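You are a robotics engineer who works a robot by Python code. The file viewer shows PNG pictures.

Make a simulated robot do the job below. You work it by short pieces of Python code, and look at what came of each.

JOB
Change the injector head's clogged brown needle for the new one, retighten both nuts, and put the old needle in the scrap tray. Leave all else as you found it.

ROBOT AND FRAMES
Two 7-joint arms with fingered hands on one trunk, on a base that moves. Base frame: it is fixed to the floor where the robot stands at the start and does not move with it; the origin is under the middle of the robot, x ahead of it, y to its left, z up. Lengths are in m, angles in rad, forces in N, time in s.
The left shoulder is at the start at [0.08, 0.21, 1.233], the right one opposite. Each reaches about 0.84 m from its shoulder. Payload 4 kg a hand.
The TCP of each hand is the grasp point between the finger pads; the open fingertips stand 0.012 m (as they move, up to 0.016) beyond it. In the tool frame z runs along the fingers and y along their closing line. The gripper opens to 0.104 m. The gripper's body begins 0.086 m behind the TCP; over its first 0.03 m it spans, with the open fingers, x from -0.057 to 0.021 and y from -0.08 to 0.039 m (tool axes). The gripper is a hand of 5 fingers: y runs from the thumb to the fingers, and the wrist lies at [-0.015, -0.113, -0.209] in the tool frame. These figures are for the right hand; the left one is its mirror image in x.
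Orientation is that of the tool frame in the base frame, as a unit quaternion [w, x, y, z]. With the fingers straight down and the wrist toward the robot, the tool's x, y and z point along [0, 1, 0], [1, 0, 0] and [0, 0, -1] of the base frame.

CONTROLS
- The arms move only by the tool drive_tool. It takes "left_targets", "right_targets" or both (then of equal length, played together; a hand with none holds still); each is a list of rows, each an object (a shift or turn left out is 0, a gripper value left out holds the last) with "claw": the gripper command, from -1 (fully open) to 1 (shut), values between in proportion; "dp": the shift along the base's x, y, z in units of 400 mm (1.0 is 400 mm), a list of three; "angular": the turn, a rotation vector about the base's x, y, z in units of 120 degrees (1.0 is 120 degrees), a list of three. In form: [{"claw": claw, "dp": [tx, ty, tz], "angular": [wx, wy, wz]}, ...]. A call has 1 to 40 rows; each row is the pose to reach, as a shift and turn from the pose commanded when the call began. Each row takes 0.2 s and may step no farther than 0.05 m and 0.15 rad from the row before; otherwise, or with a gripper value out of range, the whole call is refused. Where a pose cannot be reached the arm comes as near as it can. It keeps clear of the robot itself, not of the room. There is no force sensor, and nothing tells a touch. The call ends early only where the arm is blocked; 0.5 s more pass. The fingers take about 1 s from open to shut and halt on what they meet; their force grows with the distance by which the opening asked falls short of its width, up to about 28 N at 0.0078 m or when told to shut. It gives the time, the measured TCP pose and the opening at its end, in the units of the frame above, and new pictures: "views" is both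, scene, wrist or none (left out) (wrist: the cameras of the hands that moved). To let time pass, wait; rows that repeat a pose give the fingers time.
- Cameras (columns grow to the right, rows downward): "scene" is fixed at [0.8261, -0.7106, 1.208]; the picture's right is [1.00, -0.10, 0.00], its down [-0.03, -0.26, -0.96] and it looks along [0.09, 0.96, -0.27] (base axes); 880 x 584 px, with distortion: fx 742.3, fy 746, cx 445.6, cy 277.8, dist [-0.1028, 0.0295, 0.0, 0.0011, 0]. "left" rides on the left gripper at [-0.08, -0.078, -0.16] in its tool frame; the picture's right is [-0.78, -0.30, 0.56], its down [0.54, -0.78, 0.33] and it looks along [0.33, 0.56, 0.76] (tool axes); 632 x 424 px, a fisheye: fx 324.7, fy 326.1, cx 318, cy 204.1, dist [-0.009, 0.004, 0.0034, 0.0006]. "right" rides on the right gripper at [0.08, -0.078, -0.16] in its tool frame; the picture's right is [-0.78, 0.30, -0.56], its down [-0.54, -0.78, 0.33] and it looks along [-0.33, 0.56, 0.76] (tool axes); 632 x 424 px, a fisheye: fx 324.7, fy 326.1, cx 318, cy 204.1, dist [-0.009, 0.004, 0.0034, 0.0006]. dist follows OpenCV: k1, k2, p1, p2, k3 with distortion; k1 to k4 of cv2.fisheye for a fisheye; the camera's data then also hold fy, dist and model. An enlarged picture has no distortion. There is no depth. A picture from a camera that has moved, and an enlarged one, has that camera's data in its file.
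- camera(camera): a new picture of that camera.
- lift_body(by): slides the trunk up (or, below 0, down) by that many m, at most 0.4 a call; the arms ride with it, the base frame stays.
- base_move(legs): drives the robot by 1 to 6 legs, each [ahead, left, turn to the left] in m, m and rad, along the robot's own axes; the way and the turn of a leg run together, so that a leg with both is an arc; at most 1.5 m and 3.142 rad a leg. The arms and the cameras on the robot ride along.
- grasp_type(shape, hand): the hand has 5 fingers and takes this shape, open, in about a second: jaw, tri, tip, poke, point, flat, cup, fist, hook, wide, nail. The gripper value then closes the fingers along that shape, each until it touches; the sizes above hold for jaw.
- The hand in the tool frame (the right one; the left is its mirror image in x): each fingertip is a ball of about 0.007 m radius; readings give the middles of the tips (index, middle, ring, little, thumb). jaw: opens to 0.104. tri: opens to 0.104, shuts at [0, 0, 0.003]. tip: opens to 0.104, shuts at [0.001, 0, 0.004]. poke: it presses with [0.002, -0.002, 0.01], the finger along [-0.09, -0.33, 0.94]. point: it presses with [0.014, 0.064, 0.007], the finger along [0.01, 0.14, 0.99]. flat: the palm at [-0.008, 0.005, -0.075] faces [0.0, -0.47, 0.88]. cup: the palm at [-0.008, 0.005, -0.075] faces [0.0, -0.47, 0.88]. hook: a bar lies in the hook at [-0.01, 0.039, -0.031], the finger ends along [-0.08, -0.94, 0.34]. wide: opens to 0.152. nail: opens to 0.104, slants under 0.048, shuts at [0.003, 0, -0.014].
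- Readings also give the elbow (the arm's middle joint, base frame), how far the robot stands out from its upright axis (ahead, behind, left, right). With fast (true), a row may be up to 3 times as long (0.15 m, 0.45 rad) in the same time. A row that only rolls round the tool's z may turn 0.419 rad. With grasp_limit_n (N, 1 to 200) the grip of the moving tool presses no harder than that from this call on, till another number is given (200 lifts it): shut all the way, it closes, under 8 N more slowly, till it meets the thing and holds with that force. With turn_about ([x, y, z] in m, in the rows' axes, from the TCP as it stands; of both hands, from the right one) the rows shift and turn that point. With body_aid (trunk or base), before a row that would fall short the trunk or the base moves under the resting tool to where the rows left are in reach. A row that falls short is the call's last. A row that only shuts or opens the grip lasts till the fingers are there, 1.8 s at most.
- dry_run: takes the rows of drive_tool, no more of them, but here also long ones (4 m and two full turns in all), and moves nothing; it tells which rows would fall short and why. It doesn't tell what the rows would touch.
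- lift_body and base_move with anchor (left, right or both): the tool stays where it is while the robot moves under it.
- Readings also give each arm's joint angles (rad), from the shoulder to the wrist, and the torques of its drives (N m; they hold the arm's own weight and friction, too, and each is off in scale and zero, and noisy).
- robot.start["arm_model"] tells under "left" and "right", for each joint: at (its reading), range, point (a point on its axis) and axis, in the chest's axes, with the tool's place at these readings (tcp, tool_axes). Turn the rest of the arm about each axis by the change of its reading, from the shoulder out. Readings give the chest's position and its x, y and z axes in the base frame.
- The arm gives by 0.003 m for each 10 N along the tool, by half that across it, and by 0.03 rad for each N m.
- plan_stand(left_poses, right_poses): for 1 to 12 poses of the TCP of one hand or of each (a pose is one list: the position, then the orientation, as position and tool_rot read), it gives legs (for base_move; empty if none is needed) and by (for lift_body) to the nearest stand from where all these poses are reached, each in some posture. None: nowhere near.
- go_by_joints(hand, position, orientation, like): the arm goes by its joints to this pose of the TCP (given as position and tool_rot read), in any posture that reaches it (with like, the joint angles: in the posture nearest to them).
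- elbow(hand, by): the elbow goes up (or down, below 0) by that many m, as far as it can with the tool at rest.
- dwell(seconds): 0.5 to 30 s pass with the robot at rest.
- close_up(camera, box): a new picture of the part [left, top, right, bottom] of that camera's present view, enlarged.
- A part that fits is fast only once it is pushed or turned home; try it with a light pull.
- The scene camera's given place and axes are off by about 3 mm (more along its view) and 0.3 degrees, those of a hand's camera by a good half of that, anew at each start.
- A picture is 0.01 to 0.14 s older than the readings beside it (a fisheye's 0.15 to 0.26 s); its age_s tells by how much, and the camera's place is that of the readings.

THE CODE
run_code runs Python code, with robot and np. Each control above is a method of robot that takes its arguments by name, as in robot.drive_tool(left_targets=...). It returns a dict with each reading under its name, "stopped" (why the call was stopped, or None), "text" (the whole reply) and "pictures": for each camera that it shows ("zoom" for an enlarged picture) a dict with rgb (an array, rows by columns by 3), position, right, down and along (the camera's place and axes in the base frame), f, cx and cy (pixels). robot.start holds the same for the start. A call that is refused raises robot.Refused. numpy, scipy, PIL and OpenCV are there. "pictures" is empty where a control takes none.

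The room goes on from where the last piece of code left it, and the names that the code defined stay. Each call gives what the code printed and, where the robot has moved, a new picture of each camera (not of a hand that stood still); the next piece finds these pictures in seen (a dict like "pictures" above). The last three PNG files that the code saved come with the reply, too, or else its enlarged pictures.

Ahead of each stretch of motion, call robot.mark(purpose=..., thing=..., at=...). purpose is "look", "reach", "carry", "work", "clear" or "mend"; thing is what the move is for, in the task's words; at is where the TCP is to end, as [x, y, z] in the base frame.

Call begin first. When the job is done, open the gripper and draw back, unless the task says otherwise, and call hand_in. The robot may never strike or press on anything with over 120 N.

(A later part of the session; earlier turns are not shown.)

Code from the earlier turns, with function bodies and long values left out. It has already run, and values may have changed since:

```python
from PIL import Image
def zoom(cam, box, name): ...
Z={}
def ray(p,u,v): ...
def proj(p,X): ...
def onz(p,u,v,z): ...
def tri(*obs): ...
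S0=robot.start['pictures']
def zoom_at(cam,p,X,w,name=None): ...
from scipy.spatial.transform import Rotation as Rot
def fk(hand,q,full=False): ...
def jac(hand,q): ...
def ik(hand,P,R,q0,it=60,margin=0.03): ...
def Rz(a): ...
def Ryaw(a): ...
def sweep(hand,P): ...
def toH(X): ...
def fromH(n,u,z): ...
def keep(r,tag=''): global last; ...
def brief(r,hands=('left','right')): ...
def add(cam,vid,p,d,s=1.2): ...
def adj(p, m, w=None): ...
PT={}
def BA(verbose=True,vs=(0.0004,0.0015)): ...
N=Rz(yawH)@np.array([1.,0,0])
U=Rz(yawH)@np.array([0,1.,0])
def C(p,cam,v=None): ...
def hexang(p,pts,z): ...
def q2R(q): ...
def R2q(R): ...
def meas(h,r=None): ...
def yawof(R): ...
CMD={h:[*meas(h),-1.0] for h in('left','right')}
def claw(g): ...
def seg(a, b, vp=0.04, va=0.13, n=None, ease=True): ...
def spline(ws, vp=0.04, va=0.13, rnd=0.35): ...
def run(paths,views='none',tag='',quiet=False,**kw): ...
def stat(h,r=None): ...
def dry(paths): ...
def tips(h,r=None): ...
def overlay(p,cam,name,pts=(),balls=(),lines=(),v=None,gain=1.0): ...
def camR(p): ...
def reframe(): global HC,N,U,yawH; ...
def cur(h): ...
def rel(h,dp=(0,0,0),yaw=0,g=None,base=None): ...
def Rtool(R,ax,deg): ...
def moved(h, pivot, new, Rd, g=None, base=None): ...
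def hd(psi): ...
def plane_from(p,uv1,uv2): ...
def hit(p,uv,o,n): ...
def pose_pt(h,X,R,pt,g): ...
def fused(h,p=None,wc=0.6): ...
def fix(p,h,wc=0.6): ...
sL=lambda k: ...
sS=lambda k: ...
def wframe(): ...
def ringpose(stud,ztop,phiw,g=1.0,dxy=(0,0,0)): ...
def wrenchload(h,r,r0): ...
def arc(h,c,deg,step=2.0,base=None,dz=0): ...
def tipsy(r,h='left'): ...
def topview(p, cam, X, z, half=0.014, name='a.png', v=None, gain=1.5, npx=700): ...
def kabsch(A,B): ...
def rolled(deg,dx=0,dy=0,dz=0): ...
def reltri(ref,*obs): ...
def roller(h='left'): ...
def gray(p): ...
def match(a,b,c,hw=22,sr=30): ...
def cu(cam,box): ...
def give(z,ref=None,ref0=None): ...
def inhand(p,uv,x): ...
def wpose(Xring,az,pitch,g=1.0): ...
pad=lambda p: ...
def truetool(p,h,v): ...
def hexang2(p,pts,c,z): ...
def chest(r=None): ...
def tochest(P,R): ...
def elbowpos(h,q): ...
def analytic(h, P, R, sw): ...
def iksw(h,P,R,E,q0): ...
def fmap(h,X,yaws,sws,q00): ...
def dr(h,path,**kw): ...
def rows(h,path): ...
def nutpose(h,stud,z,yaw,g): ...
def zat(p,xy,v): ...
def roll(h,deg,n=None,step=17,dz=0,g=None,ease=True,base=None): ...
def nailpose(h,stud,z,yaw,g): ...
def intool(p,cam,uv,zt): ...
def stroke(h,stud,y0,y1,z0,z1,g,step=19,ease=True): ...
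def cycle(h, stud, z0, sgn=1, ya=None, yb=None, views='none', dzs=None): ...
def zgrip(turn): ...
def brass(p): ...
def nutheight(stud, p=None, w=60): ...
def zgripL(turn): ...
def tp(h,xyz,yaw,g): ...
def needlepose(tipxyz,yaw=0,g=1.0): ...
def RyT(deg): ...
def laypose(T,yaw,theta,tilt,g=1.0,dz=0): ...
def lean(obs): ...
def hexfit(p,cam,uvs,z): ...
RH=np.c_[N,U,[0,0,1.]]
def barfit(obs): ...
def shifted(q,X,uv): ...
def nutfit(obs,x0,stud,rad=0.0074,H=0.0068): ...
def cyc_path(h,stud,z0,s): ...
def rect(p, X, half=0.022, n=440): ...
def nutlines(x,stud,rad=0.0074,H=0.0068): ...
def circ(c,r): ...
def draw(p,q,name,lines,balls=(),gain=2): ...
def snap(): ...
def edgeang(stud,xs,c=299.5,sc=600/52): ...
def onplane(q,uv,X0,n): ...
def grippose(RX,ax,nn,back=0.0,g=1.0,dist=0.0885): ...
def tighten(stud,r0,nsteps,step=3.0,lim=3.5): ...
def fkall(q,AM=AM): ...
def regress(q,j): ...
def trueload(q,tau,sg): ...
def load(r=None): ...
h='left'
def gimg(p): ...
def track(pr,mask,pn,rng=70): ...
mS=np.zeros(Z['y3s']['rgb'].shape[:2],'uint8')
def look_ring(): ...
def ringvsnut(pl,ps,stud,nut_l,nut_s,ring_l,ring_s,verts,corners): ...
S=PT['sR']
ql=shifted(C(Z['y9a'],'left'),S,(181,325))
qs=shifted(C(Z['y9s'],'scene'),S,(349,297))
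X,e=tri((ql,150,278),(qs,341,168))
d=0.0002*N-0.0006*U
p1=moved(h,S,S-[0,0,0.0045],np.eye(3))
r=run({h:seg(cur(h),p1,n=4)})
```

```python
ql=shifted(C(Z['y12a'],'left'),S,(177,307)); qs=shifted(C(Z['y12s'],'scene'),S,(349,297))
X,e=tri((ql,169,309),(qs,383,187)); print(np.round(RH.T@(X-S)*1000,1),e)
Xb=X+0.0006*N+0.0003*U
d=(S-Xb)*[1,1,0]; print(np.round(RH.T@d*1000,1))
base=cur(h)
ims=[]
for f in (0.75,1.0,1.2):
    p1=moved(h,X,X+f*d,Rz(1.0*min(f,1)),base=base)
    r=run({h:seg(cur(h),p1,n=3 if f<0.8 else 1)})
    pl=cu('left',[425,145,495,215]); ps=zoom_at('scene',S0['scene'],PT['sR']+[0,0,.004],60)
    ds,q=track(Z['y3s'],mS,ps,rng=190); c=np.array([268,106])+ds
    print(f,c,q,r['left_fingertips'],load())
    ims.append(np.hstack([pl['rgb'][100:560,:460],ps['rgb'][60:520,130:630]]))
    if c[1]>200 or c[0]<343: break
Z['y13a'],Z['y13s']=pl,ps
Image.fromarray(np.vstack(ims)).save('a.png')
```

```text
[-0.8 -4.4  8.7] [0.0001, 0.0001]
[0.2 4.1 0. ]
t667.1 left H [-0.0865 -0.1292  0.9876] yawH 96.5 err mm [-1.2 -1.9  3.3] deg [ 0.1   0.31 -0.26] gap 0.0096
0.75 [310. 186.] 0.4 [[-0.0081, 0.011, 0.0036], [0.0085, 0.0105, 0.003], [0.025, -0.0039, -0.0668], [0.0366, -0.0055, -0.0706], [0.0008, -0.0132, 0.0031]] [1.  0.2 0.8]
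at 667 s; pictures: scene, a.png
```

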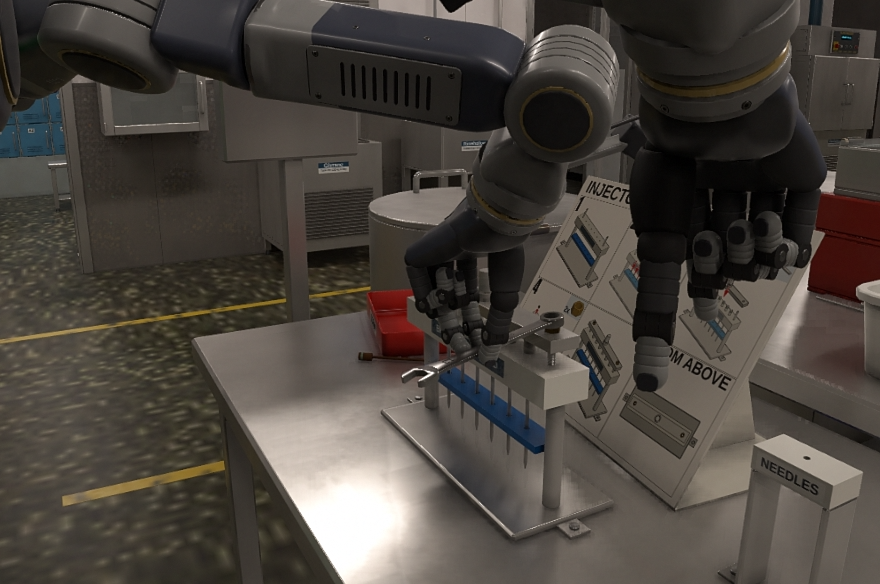

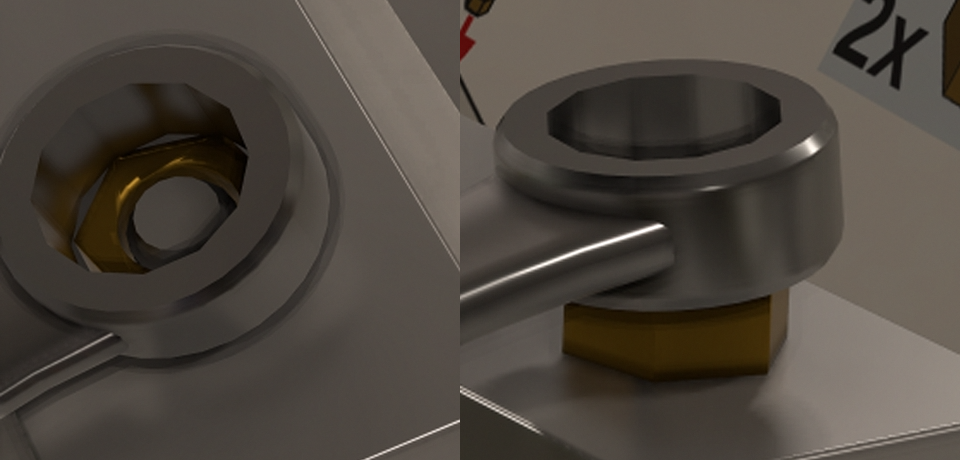

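```python
p1=moved(h,S,S+0.0012*N+0.0001*U,np.eye(3))
r=run({h:seg(cur(h),p1,n=3)})
print(r['left_fingertips'],load())
Z['y14a']=zoom('left',[425,145,495,215],'a.png')
Z['y14s']=zoom_at('scene',S0['scene'],PT['sR']+[0,0,.004],60,'b.png')
```

```text
t670.3 left H [-0.0856 -0.1279  0.9874] yawH 96.7 err mm [-2.  -0.9  3.1] deg [-0.04  0.39 -0.12] gap 0.0094
[[-0.0081, 0.011, 0.0036], [0.0085, 0.0102, 0.0033], [0.025, -0.0039, -0.0668], [0.0366, -0.0055, -0.0706], [-0.0004, -0.013, 0.0035]] [0.7 0.1 0.5]
at 671 s; pictures: scene, a.png, b.png
```

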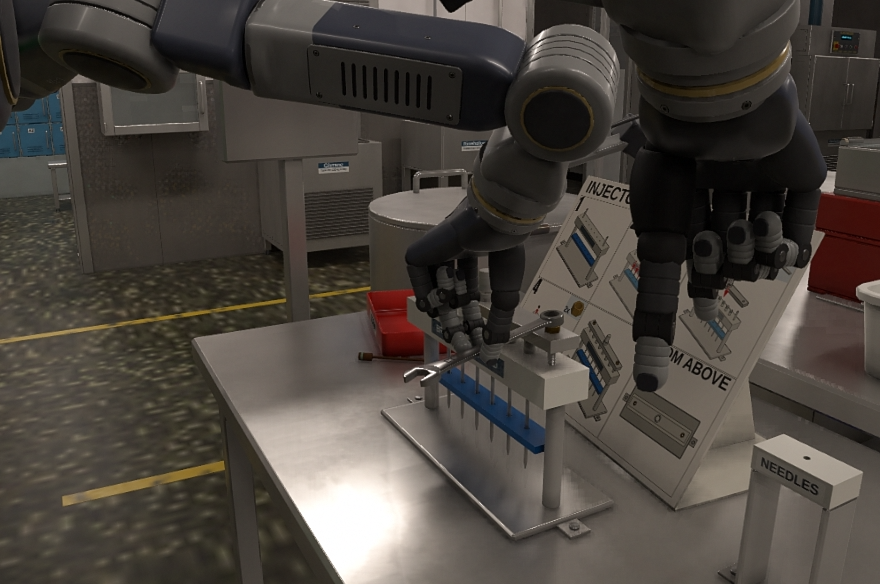

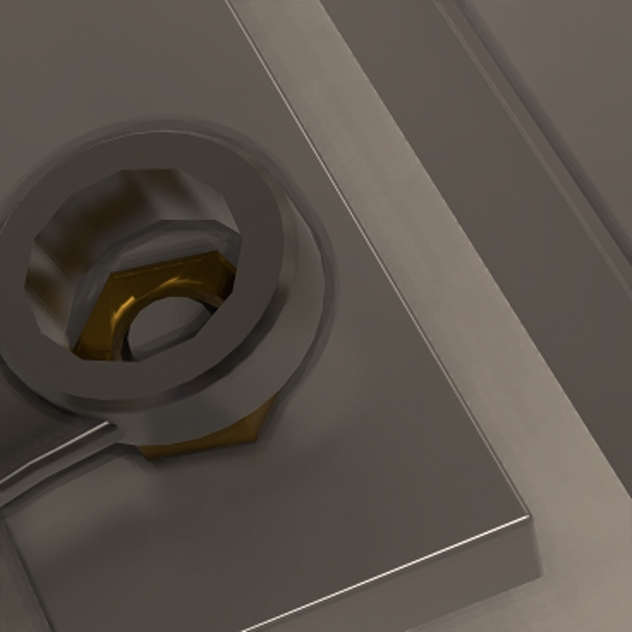

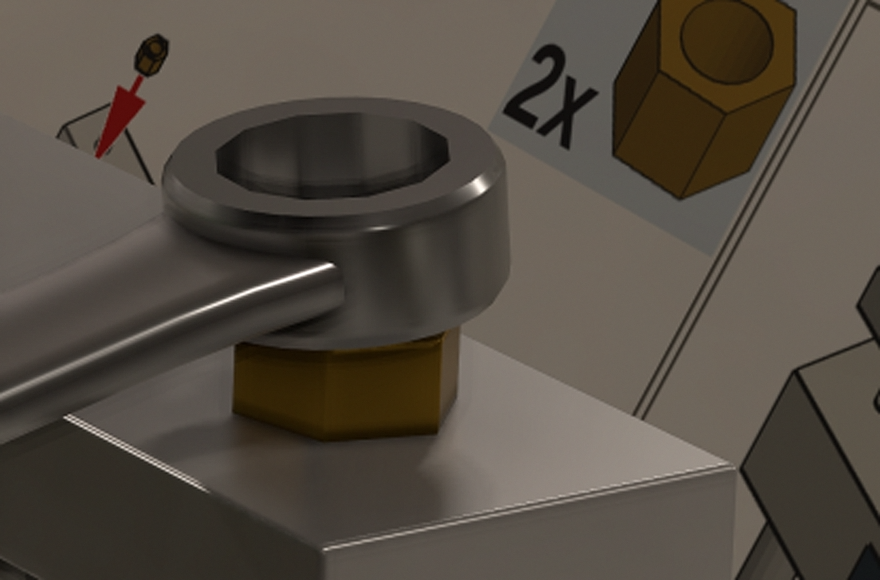

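```python
ks=[k for k in Z if k.startswith('x')]; print(ks)
from PIL import ImageDraw
def sheet(keys,name,w=316,cols=4):
    ims=[]
    for k in keys:
        im=Image.fromarray(Z[k]['rgb']); im=im.resize((w,int(w*im.height/im.width))); c=Image.new('RGB',(w,w)); c.paste(im,(0,0)); ImageDraw.Draw(c).text((4,4),k,fill=(255,255,0)); ims.append(np.array(c))
    while len(ims)%cols: ims.append(np.zeros_like(ims[0]))
    Image.fromarray(np.vstack([np.hstack(ims[i:i+cols]) for i in range(0,len(ims),cols)])).save(name)
kk=[k for k in ks if isinstance(Z[k],dict) and k[-1] in 'as']
sheet(kk[-20:-8],'a.png'); sheet(kk[-8:],'b.png')
Z['y15a']=zoom('left',[425,145,495,215],'c.png')
```

```text
['x1s', 'x1r', 'x2w', 'x2l', 'x2a', 'x2b', 'x2s', 'x3w', 'x3a', 'x3b', 'x3s', 'x4s', 'x4b', 'x4a', 'x5b', 'x6b', 'x6s', 'x6a', 'x7a', 'x7s', 'x8a', 'x8s', 'x9a', 'x9s', 'x10a', 'x10s', 'x10w', 'x11a', 'x11w', 'x12a', 'x12w', 'x13a', 'x13w', 'x14a', 'x14s', 'x15a', 'x15s', 'x16a', 'x16s']
at 673 s; pictures: a.png, b.png, c.png
```

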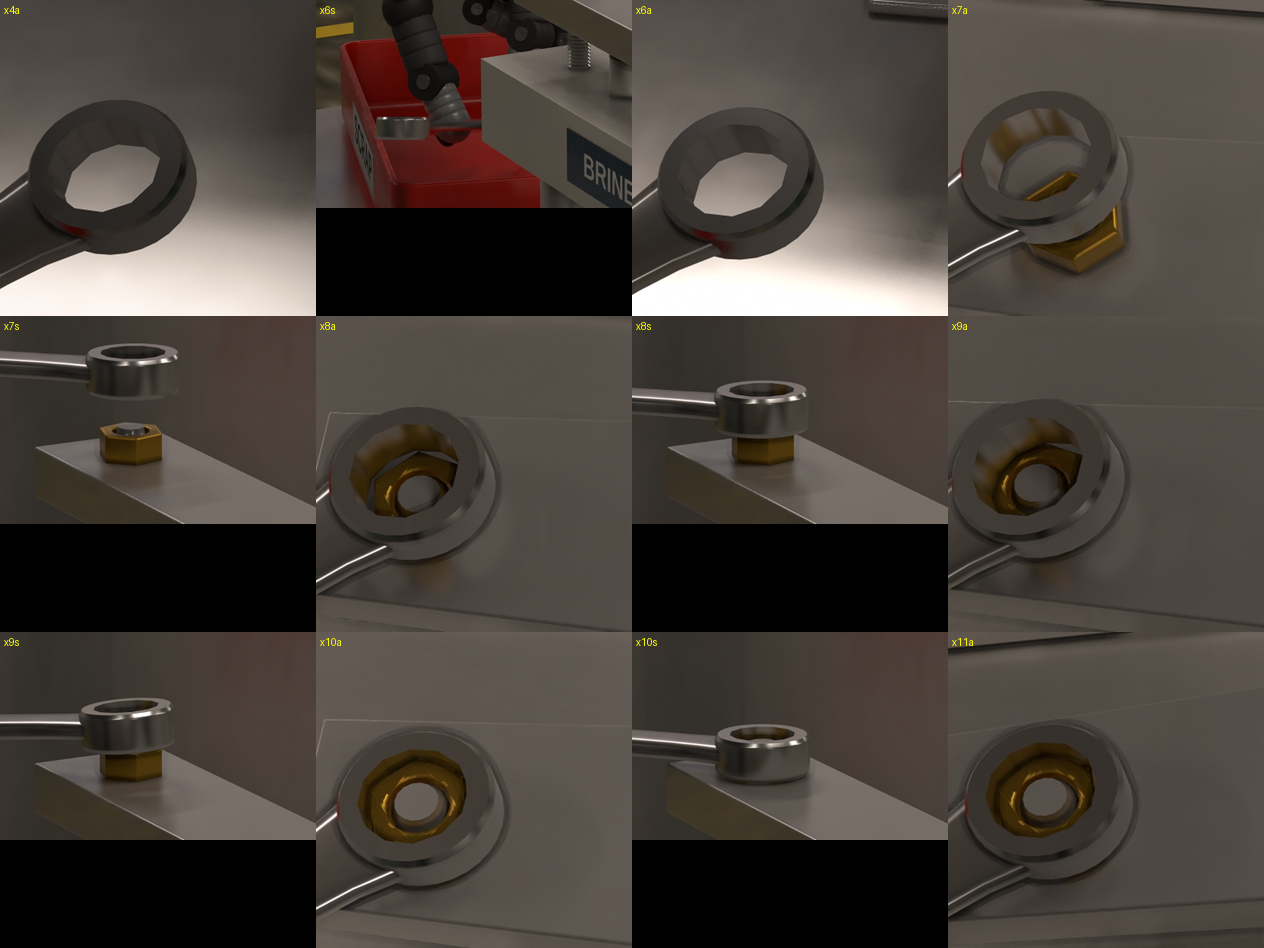

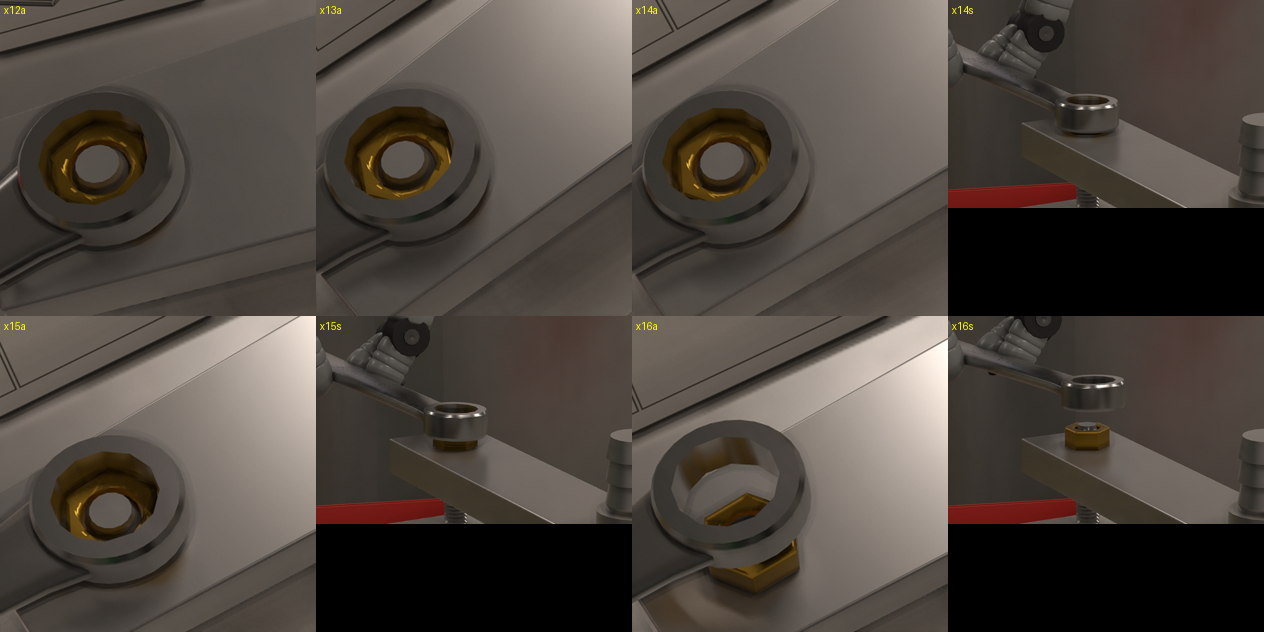

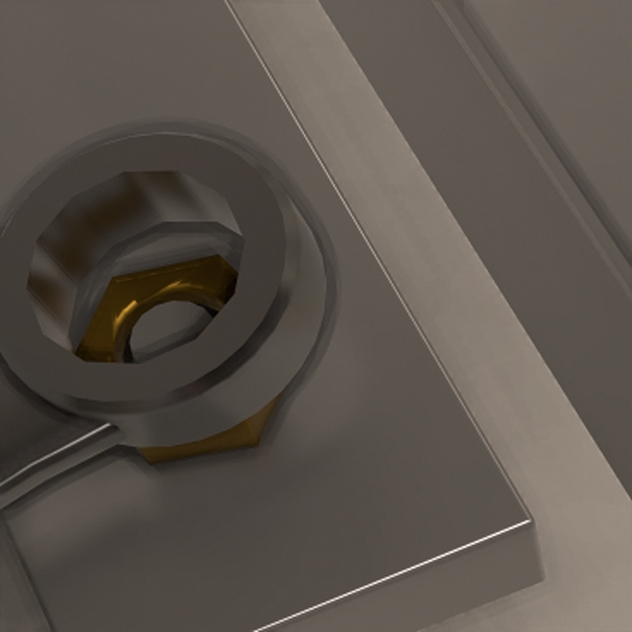

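```python
ks=[k for k in Z if isinstance(Z[k],dict) and 'rgb' in Z[k]]
print([(k,Z[k]['rgb'].shape[0]) for k in ks])
def gold(p):
    a=p['rgb'].astype(int); return ((a[...,0]>a[...,2]*2.5+20)&(a[...,1]>a[...,0]*0.5)&(a[...,1]<a[...,0]*0.85)).mean()
kk=[k for k in ks if Z[k]['rgb'].shape[0]>600 and gold(Z[k])>0.004 and k[0] not in 'xy']
print(kk)
sheet(kk[:24],'a.png',w=260,cols=6); 
if len(kk)>24: sheet(kk[24:48],'b.png',w=260,cols=6)
```

```text
[('wrench', 580), ('stand', 580), ('card', 580), ('r1', 632), ('l1', 632), ('r2', 632), ('b', 580), ('c', 580), ('nR', 580), ('nL', 580), ('br', 580), ('r3', 632), ('l2', 632), ('s3', 580), ('r4', 632), ('l4', 632), ('card2', 632), ('w2', 632), ('nL2', 632), ('nR2r', 632), ('nL2r', 632), ('st2r', 632), ('nR2l', 632), ('ring2l', 632), ('ring2s', 580), ('g1s', 580), ('g1l', 632), ('g1l2', 632), ('g1l3', 632), ('g1l4', 632), ('g1s2', 580), ('g2s', 580), ('g2l', 632), ('g3s', 580), ('g3l', 632), ('w4s', 580), ('w4l', 632), ('w4l2', 632), ('g5s', 580), ('g5l', 632), ('g6s', 580), ('g6l', 632), ('g7s', 580), ('g7l', 632), ('tr1', 632), ('tr2', 580), ('w7', 632), ('g8s', 580), ('g8l', 632), ('g9s', 580), ('g9l', 632), ('g9l2', 632), ('g9s2', 580), ('g9l3', 632), ('t1s', 580), ('t1l', 632), ('t2s', 580), ('t2l', 632), ('t3s', 580), ('t3l', 632), ('h1s', 580), ('h1l', 632), ('h1r', 632), ('w13s', 580), ('w13l', 632), ('tr13', 632), ('tr13s', 580), ('g14s', 580), ('g14l', 632), ('g15s', 580), ('g15l', 632), ('g16s', 580), ('g16l', 632), ('g17s', 580), ('g17l', 632), ('g18s', 580), ('g18l', 632), ('g18l2', 632), ('g18l3', 632), ('g18s2', 580), ('g19s', 580), ('g19l', 632), ('g19s2', 580), ('g20l', 632), ('g20l2', 632), ('g20s', 580), ('g20s2', 580), ('g21l', 632), ('g21l2', 632), ('h2s', 580), ('h2l', 632), ('h2r', 632), ('h2s2', 580), ('h2l2',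 632), ('h3s', 580), ('h3l', 632), ('h3s2', 580), ('h4l', 632), ('h4s2', 580), ('h5l', 632), ('h5s2', 580), ('h5r', 632), ('h5l3', 632), ('h6l', 632), ('h6r', 632), ('h6s2', 580), ('h7l', 632), ('h7l2', 632), ('h7s2', 580), ('h7l3', 632), ('h7s3', 580), ('h7l4', 632), ('h7l5', 632), ('h8l', 632), ('h8s', 580), ('h9l', 632), ('h9l2', 632), ('h9s', 580), ('h10l', 632), ('h10s', 580), ('h11l', 632), ('h11s', 580), ('h11l2', 632), ('k1s', 580), ('k1l', 632), ('k1r', 632), ('k2s', 580), ('k2l', 632), ('k2r', 632), ('k3s', 580), ('k3r', 632), ('k4s', 580), ('k5l', 632), ('k5s', 580), ('k6s', 580), ('k6l', 632), ('p1s', 580), ('n1r', 632), ('n1s', 580), ('n1r2', 632), ('p2s', 580), ('n2r', 632), ('n2s', 580), ('n3r', 632), ('n4r', 632), ('n4s', 580), ('nR2', 580), ('nL2s', 580), ('n5r', 632), ('n5s', 580), ('n6r', 632), ('n7r', 632), ('n7s', 580), ('n8r', 632), ('n8s', 580), ('n9s', 580), ('m1r', 632), ('m1l', 632), ('m1s', 580), ('m2r', 632), ('m2l', 632), ('m2s', 580), ('m3l', 632), ('m4l', 632), ('b1', 632), ('b2', 632), ('b2s', 580), ('b2w', 424), ('b2L', 632), ('b3s', 580), ('b3L', 632), ('b4s', 580), ('b4R', 580), ('b4L', 632), ('b5L', 632), ('n0', 580), ('nn0', 580), ('n1l', 632), ('n1t', 580), ('n2l', 632), ('n3l', 632), ('n4l', 632), ('n5l', 632), ('n5t', 580), ('n5u', 580), ('n5lw', 424), ('n6l', 632), ('n6s', 580), ('n6s2', 580), ('n7l', 632), ('n9r', 632), ('n10s', 580), ('b6w', 424), ('b6L', 632), ('b6', 632), ('b7R', 580), ('b7Ls', 580), ('b7L', 632), ('b7B', 632), ('b7E', 632), ('b8R', 580), ('b8Ls', 580), ('b8L', 632), ('b9s', 580), ('b9L', 632), ('m4r', 632), ('m5l', 632), ('m6l', 632), ('m7l', 632), ('m8l', 632), ('m8s', 580), ('m8w', 632), ('m8z', 632), ('m9w', 632), ('m9z', 632), ('m9s', 580), ('m10s', 580), ('m11s', 580), ('m11l', 632), ('m12s', 580), ('m12l',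 632), ('m13s', 580), ('m13l', 632), ('m14s', 580), ('m14l', 632), ('m15L', 580), ('m15R', 580), ('m16l', 632), ('m16L', 580), ('m16R', 580), ('m5r', 632), ('wh0', 424), ('m6r', 632), ('m7r', 632), ('m8r', 632), ('m8rs', 580), ('m8rw', 632), ('m9r', 632), ('m9rs', 580), ('m9rw', 632), ('m10r', 632), ('m10rs', 580), ('m11rs', 580), ('m11r', 632), ('m13rs', 580), ('m13r', 632), ('m17L', 580), ('m14r', 632), ('m18L', 580), ('m18R', 580), ('w20s', 580), ('w20l', 632), ('w21s', 580), ('w21l', 632), ('w22l', 632), ('w22s', 580), ('w22r', 632), ('w23l', 632), ('w24l', 632), ('w24r', 632), ('w24s', 580), ('w25r', 632), ('w25s', 580), ('w25w', 580), ('x1s', 580), ('x1r', 632), ('x2w', 424), ('x2l', 632), ('x2a', 632), ('x2b', 632), ('x2s', 580), ('x3w', 424), ('x3a', 632), ('x3b', 632), ('x3s', 580), ('x4s', 580), ('x4b', 632), ('x4a', 632), ('x5b', 632), ('x6b', 632), ('x6s', 580), ('x6a', 632), ('x7a', 632), ('x7s', 580), ('x8a', 632), ('x8s', 580), ('x9a', 632), ('x9s', 580), ('x10a', 632), ('x10s', 580), ('x10w', 580), ('x11a', 632), ('x11w', 580), ('x12a', 632), ('x12w', 580), ('x13a', 632), ('x13w', 580), ('x14a', 632), ('x14s', 580), ('x15a', 632), ('x15s', 580), ('x16a', 632), ('x16s', 580), ('y1a', 632), ('y1s', 580), ('y1', 424), ('y2a', 632), ('y2s', 580), ('y3a', 632), ('y3s', 580), ('y4a', 632), ('y4s', 580), ('y5a', 632), ('y6a', 632), ('y6s', 580), ('y7a', 632), ('y7s', 580), ('y8a', 632), ('y8s', 580), ('y9a', 632), ('y9s', 580), ('y10a', 632), ('y10s', 580), ('y11a', 632), ('y11s', 580), ('y12a', 632), ('y12s', 580), ('y13a', 632), ('y13s', 580), ('y14a', 632), ('y14s', 580), ('y15a', 632)]
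['nL2', 'nR2r', 'nL2r', 'nR2l', 'h1l', 'h1r', 'tr13', 'h2l', 'h2r', 'h3l', 'h4l', 'h5l', 'h5r', 'h5l3', 'h6l', 'h7l', 'h7l3', 'h9l', 'h10l', 'h11l', 'k1l', 'k1r', 'k2l', 'k2r', 'k3r', 'k5l', 'k6l', 'm1r', 'm1l', 'm2r', 'm2l', 'm3l', 'm4l', 'n1l', 'n2l', 'n3l', 'n4l', 'n5l', 'm4r', 'm5l', 'm6l', 'm7l', 'm8l', 'm8w', 'm8z', 'm9w', 'm9z', 'm11l', 'm12l', 'm13l', 'm14l', 'm16l', 'm5r', 'm6r', 'm7r', 'm8r', 'm9r', 'm10r', 'm11r', 'm13r', 'm14r', 'w25r']
at 673 s; pictures: a.png, b.png
```

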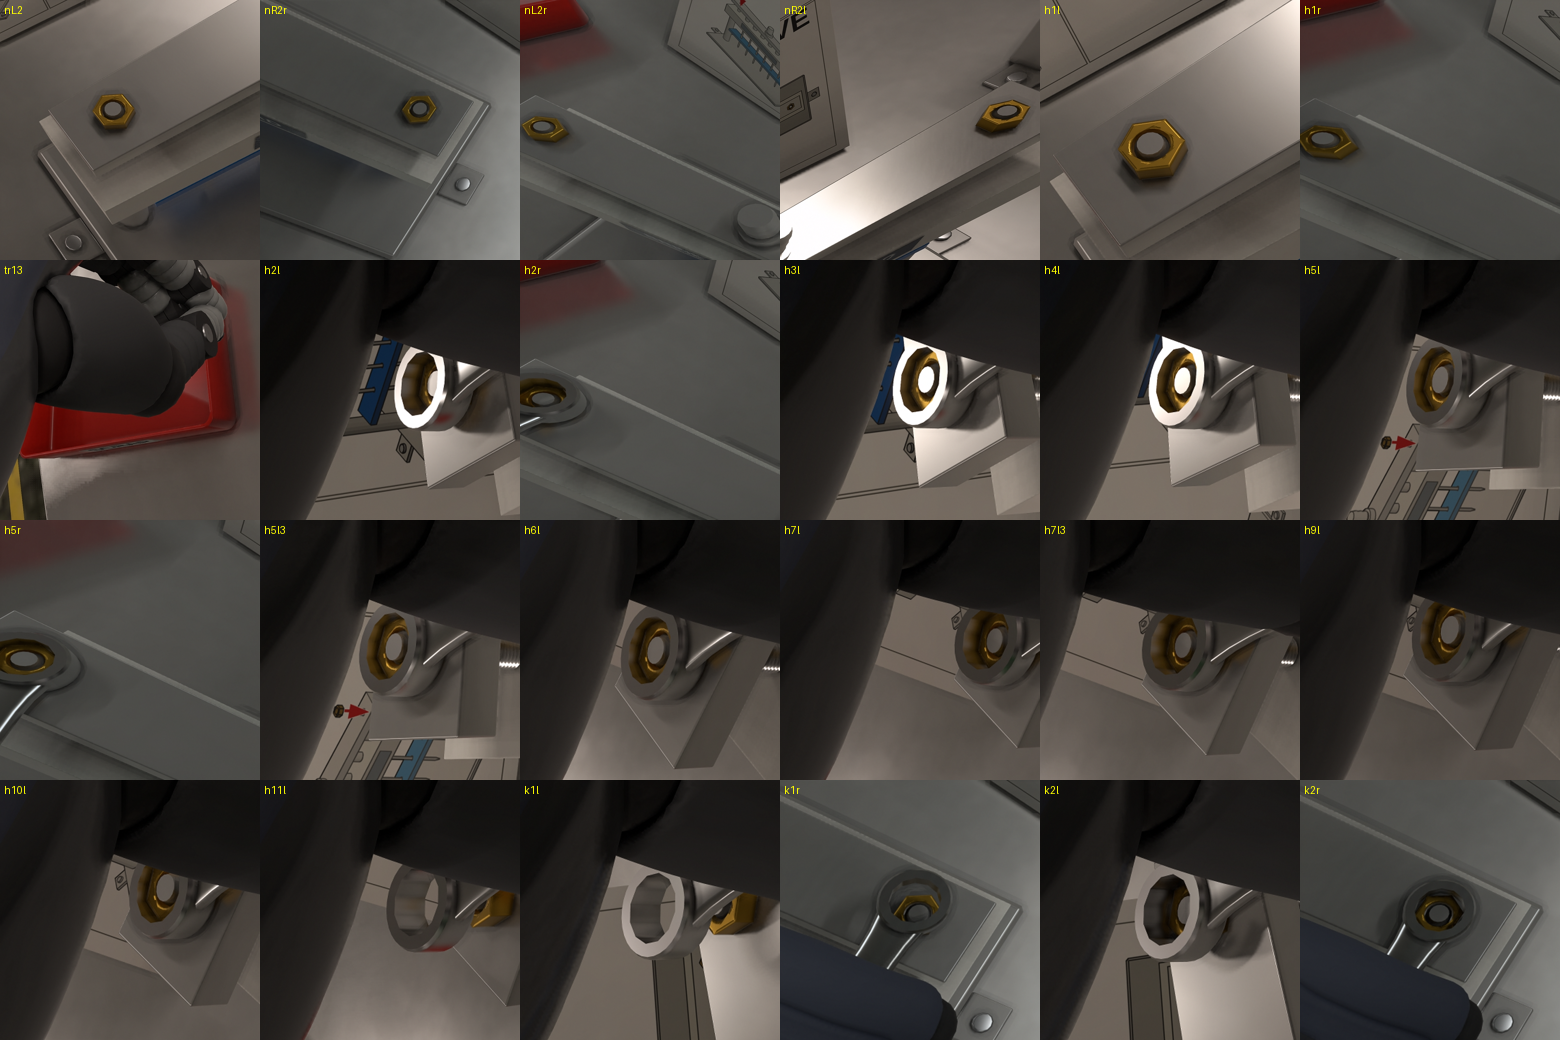

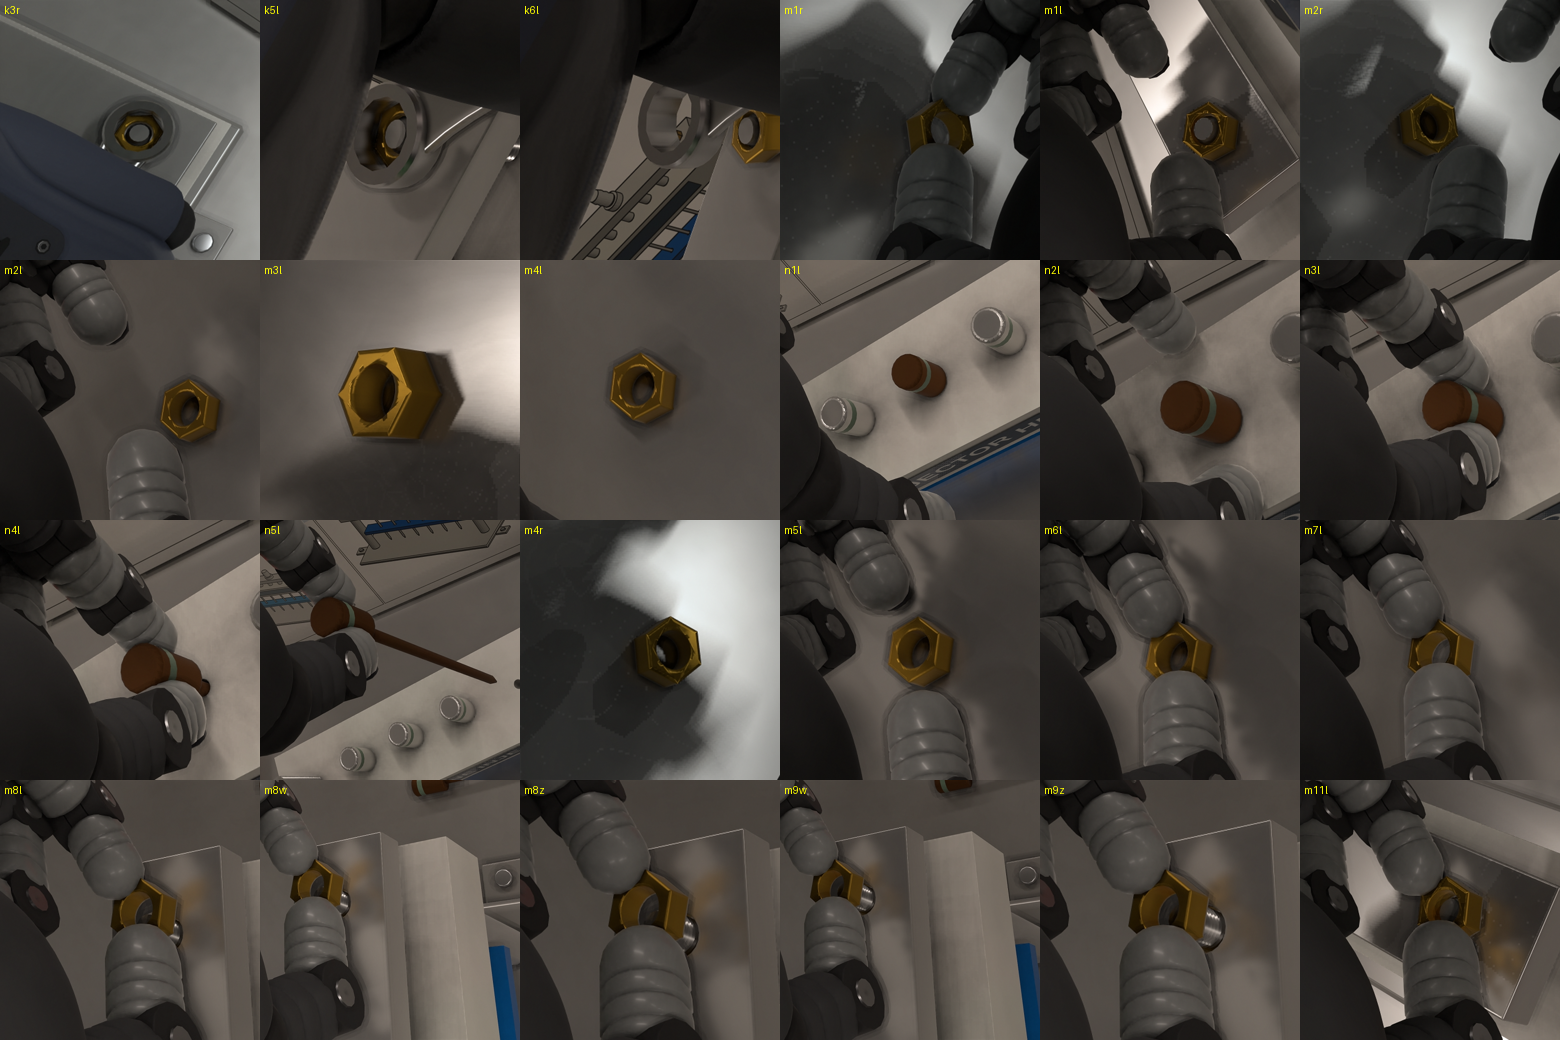

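```python
Z['y15a']=cu('left',[425,145,495,215]); Z['y15s']=zoom_at('scene',S0['scene'],S+[0,0,.004],60)
ds,q=track(Z['y14s'],np.roll(np.roll(mS,65,1),49,0),Z['y15s']); print(ds,q)
ql=shifted(C(Z['y15a'],'left'),S,(172,331)); qs=shifted(C(Z['y15s'],'scene'),S,(349,297))
X,e=tri((ql,136,268),(qs,333+ds[0],155+ds[1])); print(np.round(RH.T@(X-S)*1000,1),e)
xh=CMD[h][1][:,0]*[1,1,0]; xh/=np.linalg.norm(xh)
Xb=X-[0,0,.009]-0.00085*xh
d=(S-Xb)*[1,1,0]; print(np.round(RH.T@d*1000,1))
Rd=Rz(1.0)@Rot.from_rotvec(np.radians(3.3)*np.cross(xh,[0,0,1.])).as_matrix()
p1=moved(h,Xb,Xb+d,Rd)
path=seg(cur(h),p1,n=6)
t=dr(h,path); print(t)
if t.startswith('every'):
    r=run({h:path+[p1]})
    print(r['left_joint angles'],r['left_fingertips'],load())
Z['y16a']=zoom('left',[425,145,495,215],'a.png')
Z['y16s']=zoom_at('scene',S0['scene'],PT['sR']+[0,0,.004],60,'b.png')
```

```text
[1. 1.] 0.99
[-0.4  1.2  9. ] [0.0002, 0.0002]
[-0.4 -1.3  0. ]
every row is in reach
t676.8 left H [-0.0853 -0.131   0.9936] yawH 97.5 err mm [-1.5 -1.   4.2] deg [ 0.47 -0.05 -0.33] gap 0.0088
[-1.038, 1.606, 2.033, 0.356, -2.447, -1.939, 2.379] [[-0.0081, 0.011, 0.0036], [0.0096, 0.0107, 0.0029], [0.025, -0.0039, -0.0668], [0.0366, -0.0055, -0.0706], [0.0016, -0.0132, 0.003]] [0.8 0.2 0.7]
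at 677 s; pictures: scene, left, a.png, b.png
```

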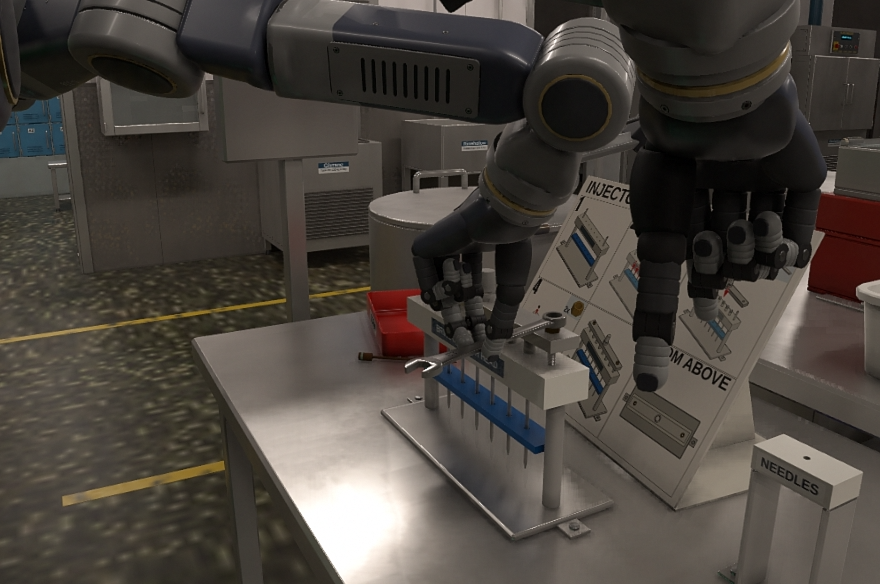

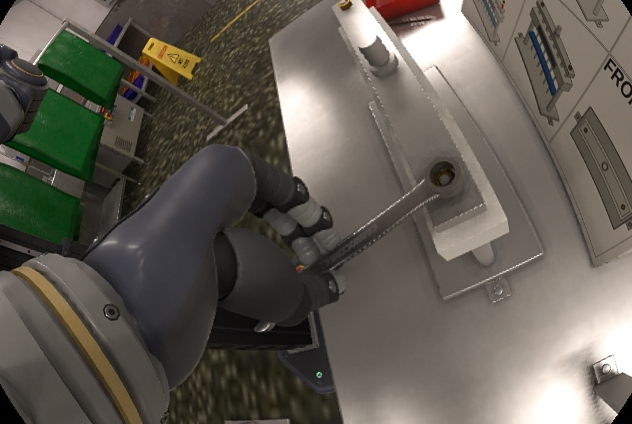

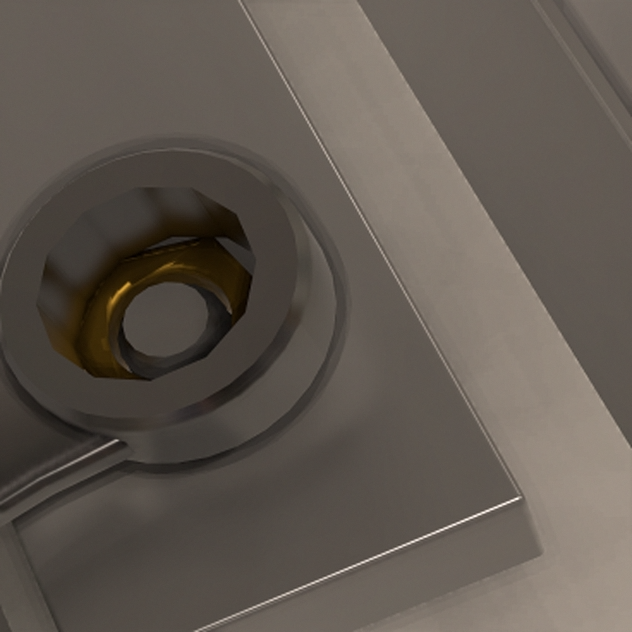

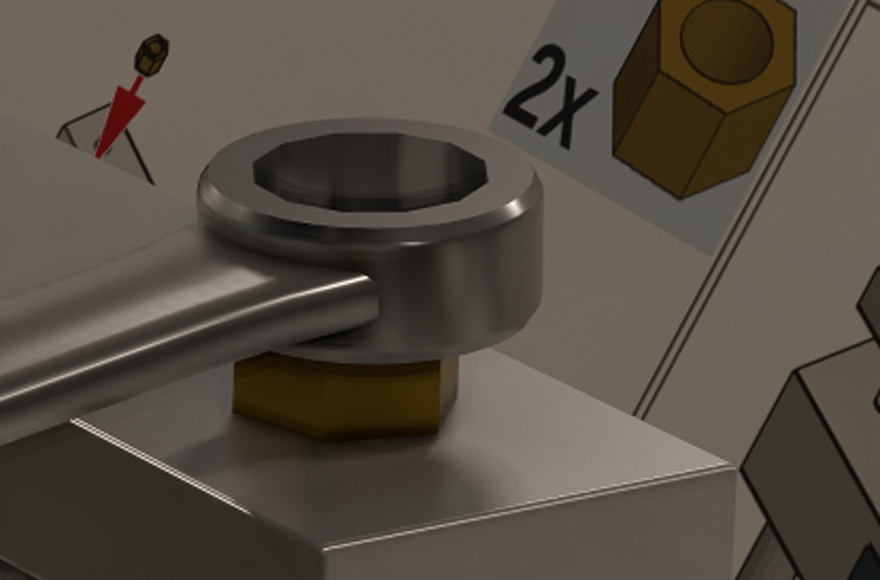

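```python
ql=shifted(C(Z['y16a'],'left'),S,(165,319)); qs=shifted(C(Z['y16s'],'scene'),S,(349,297))
X,e=tri((ql,146,284),(qs,370,172)); print(np.round(RH.T@(X-S)*1000,1),e)
Xb=X-0.0002*xh
d=(S-Xb)*[1,1,0]; print(np.round(RH.T@d*1000,1))
p1=moved(h,X,X+d,np.eye(3))
r=run({h:seg(cur(h),p1,n=5,ease=False)+[p1]})
print(r['left_fingertips'],load())
Z['y17a']=zoom('left',[425,145,495,215],'a.png')
Z['y17s']=zoom_at('scene',S0['scene'],PT['sR']+[0,0,.004],60,'b.png')
```

```text
[ 0.3 -1.3  8.6] [0.0, 0.0]
[-0.5  1.3  0. ]
t680.6 left H [-0.0857 -0.1301  0.993 ] yawH 97.5 err mm [-1.2 -1.3  3.6] deg [ 0.47 -0.05 -0.33] gap 0.0088
[[-0.0081, 0.011, 0.0036], [0.0096, 0.0107, 0.0029], [0.025, -0.0039, -0.0668], [0.0366, -0.0055, -0.0706], [0.0016, -0.0132, 0.003]] [0.7 0.5 0.6]
at 681 s; pictures: scene, a.png, b.png
```

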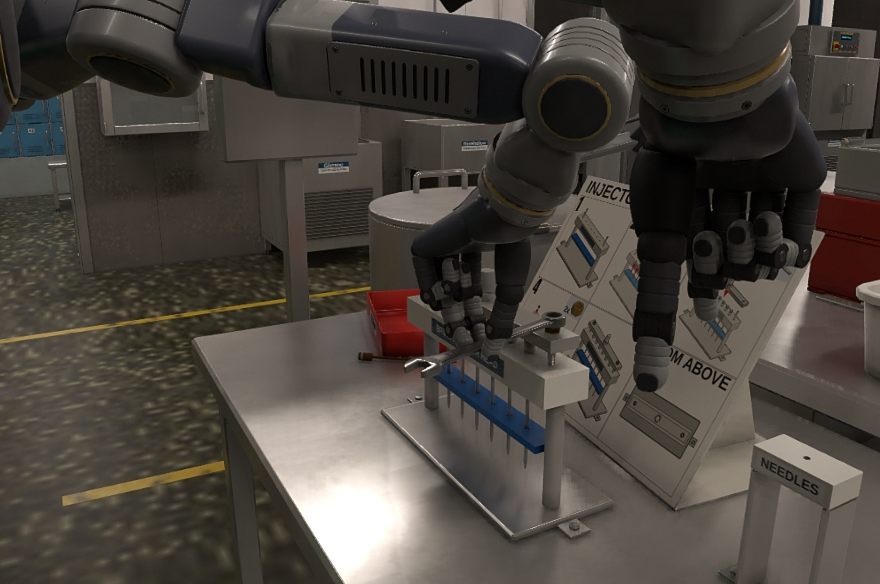

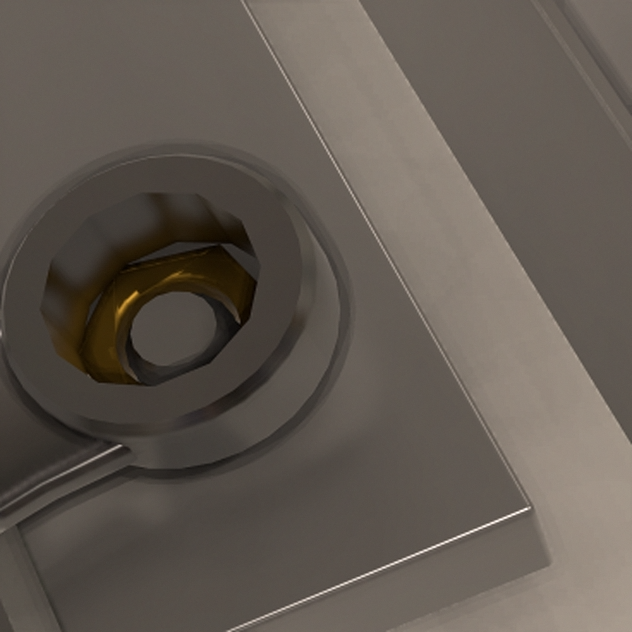

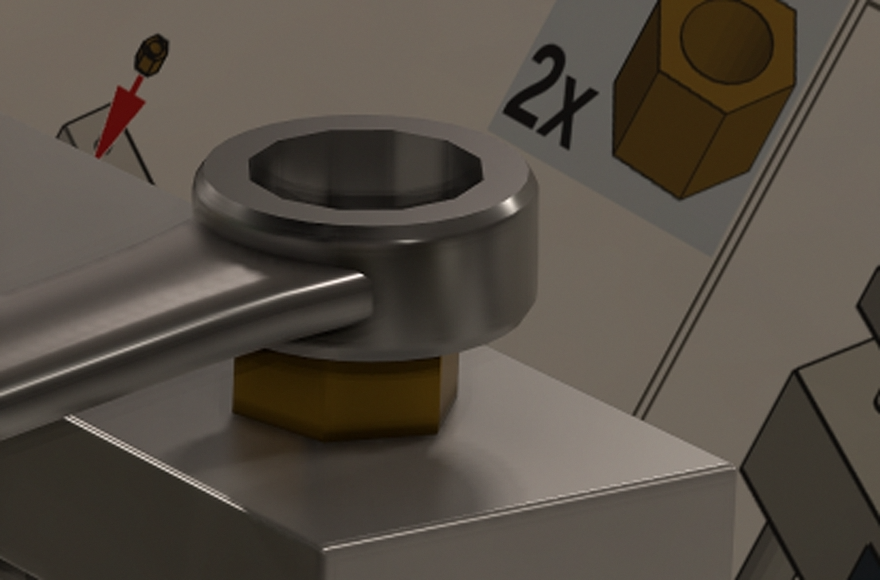

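```python
ql=shifted(C(Z['y17a'],'left'),S,(174,329)); qs=shifted(C(Z['y17s'],'scene'),S,(349,297))
X,e=tri((ql,150,289),(qs,366,169)); print(np.round(RH.T@(X-S)*1000,1),e)
d=-0.0007*N+0.0008*U
p1=moved(h,X,X+d,np.eye(3))
r=run({h:seg(cur(h),p1,n=5,ease=False)+[p1]})
print(r['left_fingertips'],load())
Z['y18a']=zoom('left',[425,145,495,215],'a.png')
Z['y18s']=zoom_at('scene',S0['scene'],PT['sR']+[0,0,.004],60,'b.png')
```

```text
[ 0.2 -0.9  8.8] [0.0001, 0.0001]
t684.6 left H [-0.0864 -0.1284  0.9922] yawH 97.5 err mm [-1.6 -0.4  2.8] deg [ 0.47 -0.05 -0.33] gap 0.0087
[[-0.0084, 0.0111, 0.0035], [0.0096, 0.0107, 0.0029], [0.025, -0.0039, -0.0668], [0.0366, -0.0055, -0.0706], [0.0016, -0.0132, 0.003]] [0.8 0.5 0.8]
at 685 s; pictures: scene, a.png, b.png
```

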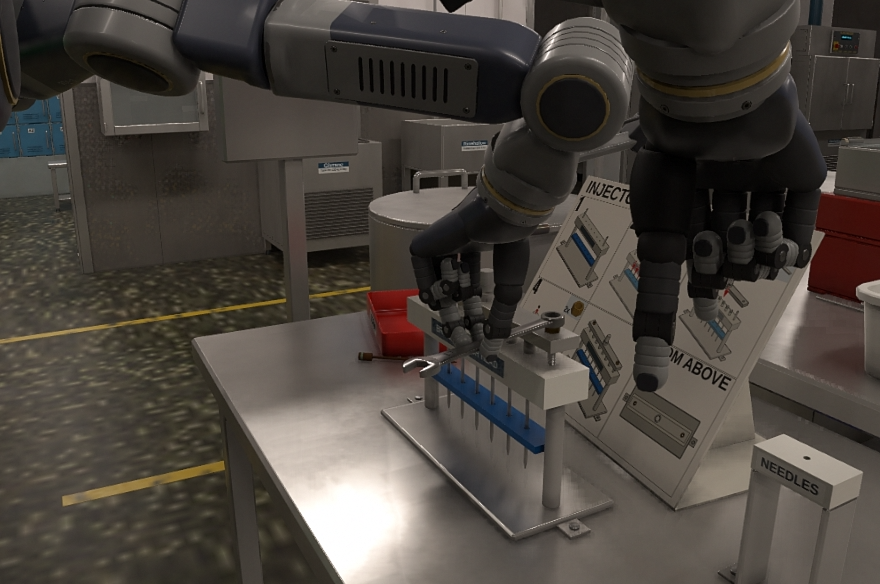

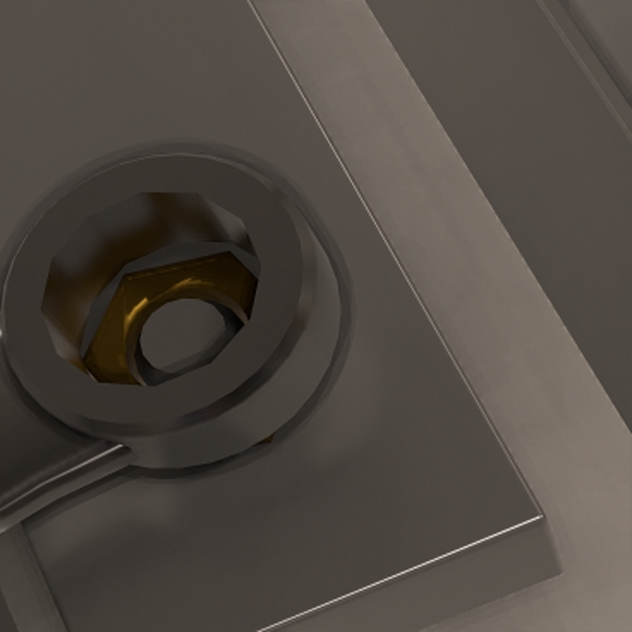

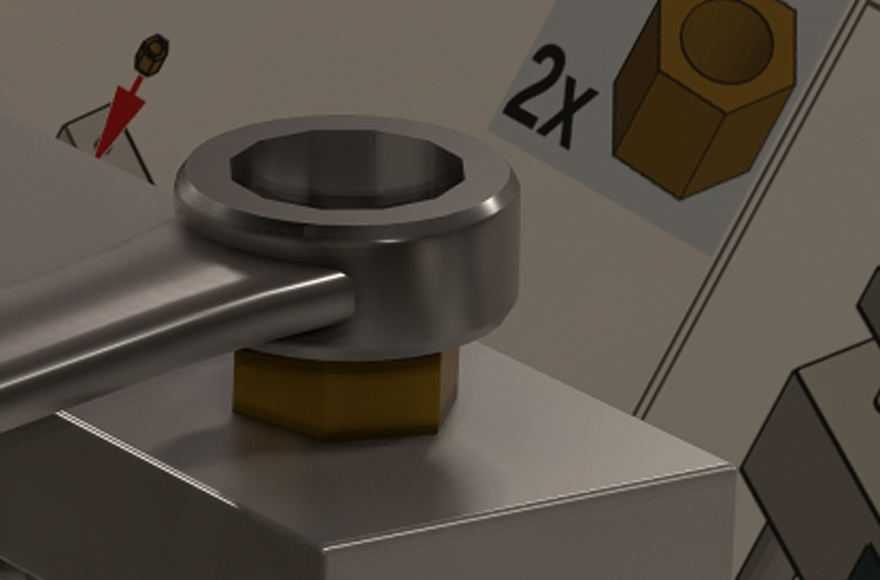

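```python
ql=shifted(C(Z['y18a'],'left'),S,(185,333)); qs=shifted(C(Z['y18s'],'scene'),S,(349,297))
X,e=tri((ql,150,289),(qs,348,169)); print(np.round(RH.T@(X-S)*1000,1),e)
p1=moved(h,X,X+0.0002*N-0.0003*U-[0,0,.003],np.eye(3))
r=run({h:seg(cur(h),p1,n=4,ease=False)+[p1]})
print(r['left_fingertips'],load())
Z['y19a']=zoom('left',[425,145,495,215],'a.png')
Z['y19s']=zoom_at('scene',S0['scene'],PT['sR']+[0,0,.004],60,'b.png')
```

```text
[-0.4 -0.   8.6] [0.0, 0.0]
t688.6 left H [-0.0852 -0.1293  0.9892] yawH 97.7 err mm [-0.4 -0.6  2.8] deg [ 0.22  0.   -0.07] gap 0.009
[[-0.0075, 0.0114, 0.0019], [0.0096, 0.0103, 0.0031], [0.025, -0.0039, -0.0668], [0.0366, -0.0055, -0.0706], [0.0008, -0.013, 0.0027]] [1.2 0.2 0.2]
at 689 s; pictures: scene, a.png, b.png
```

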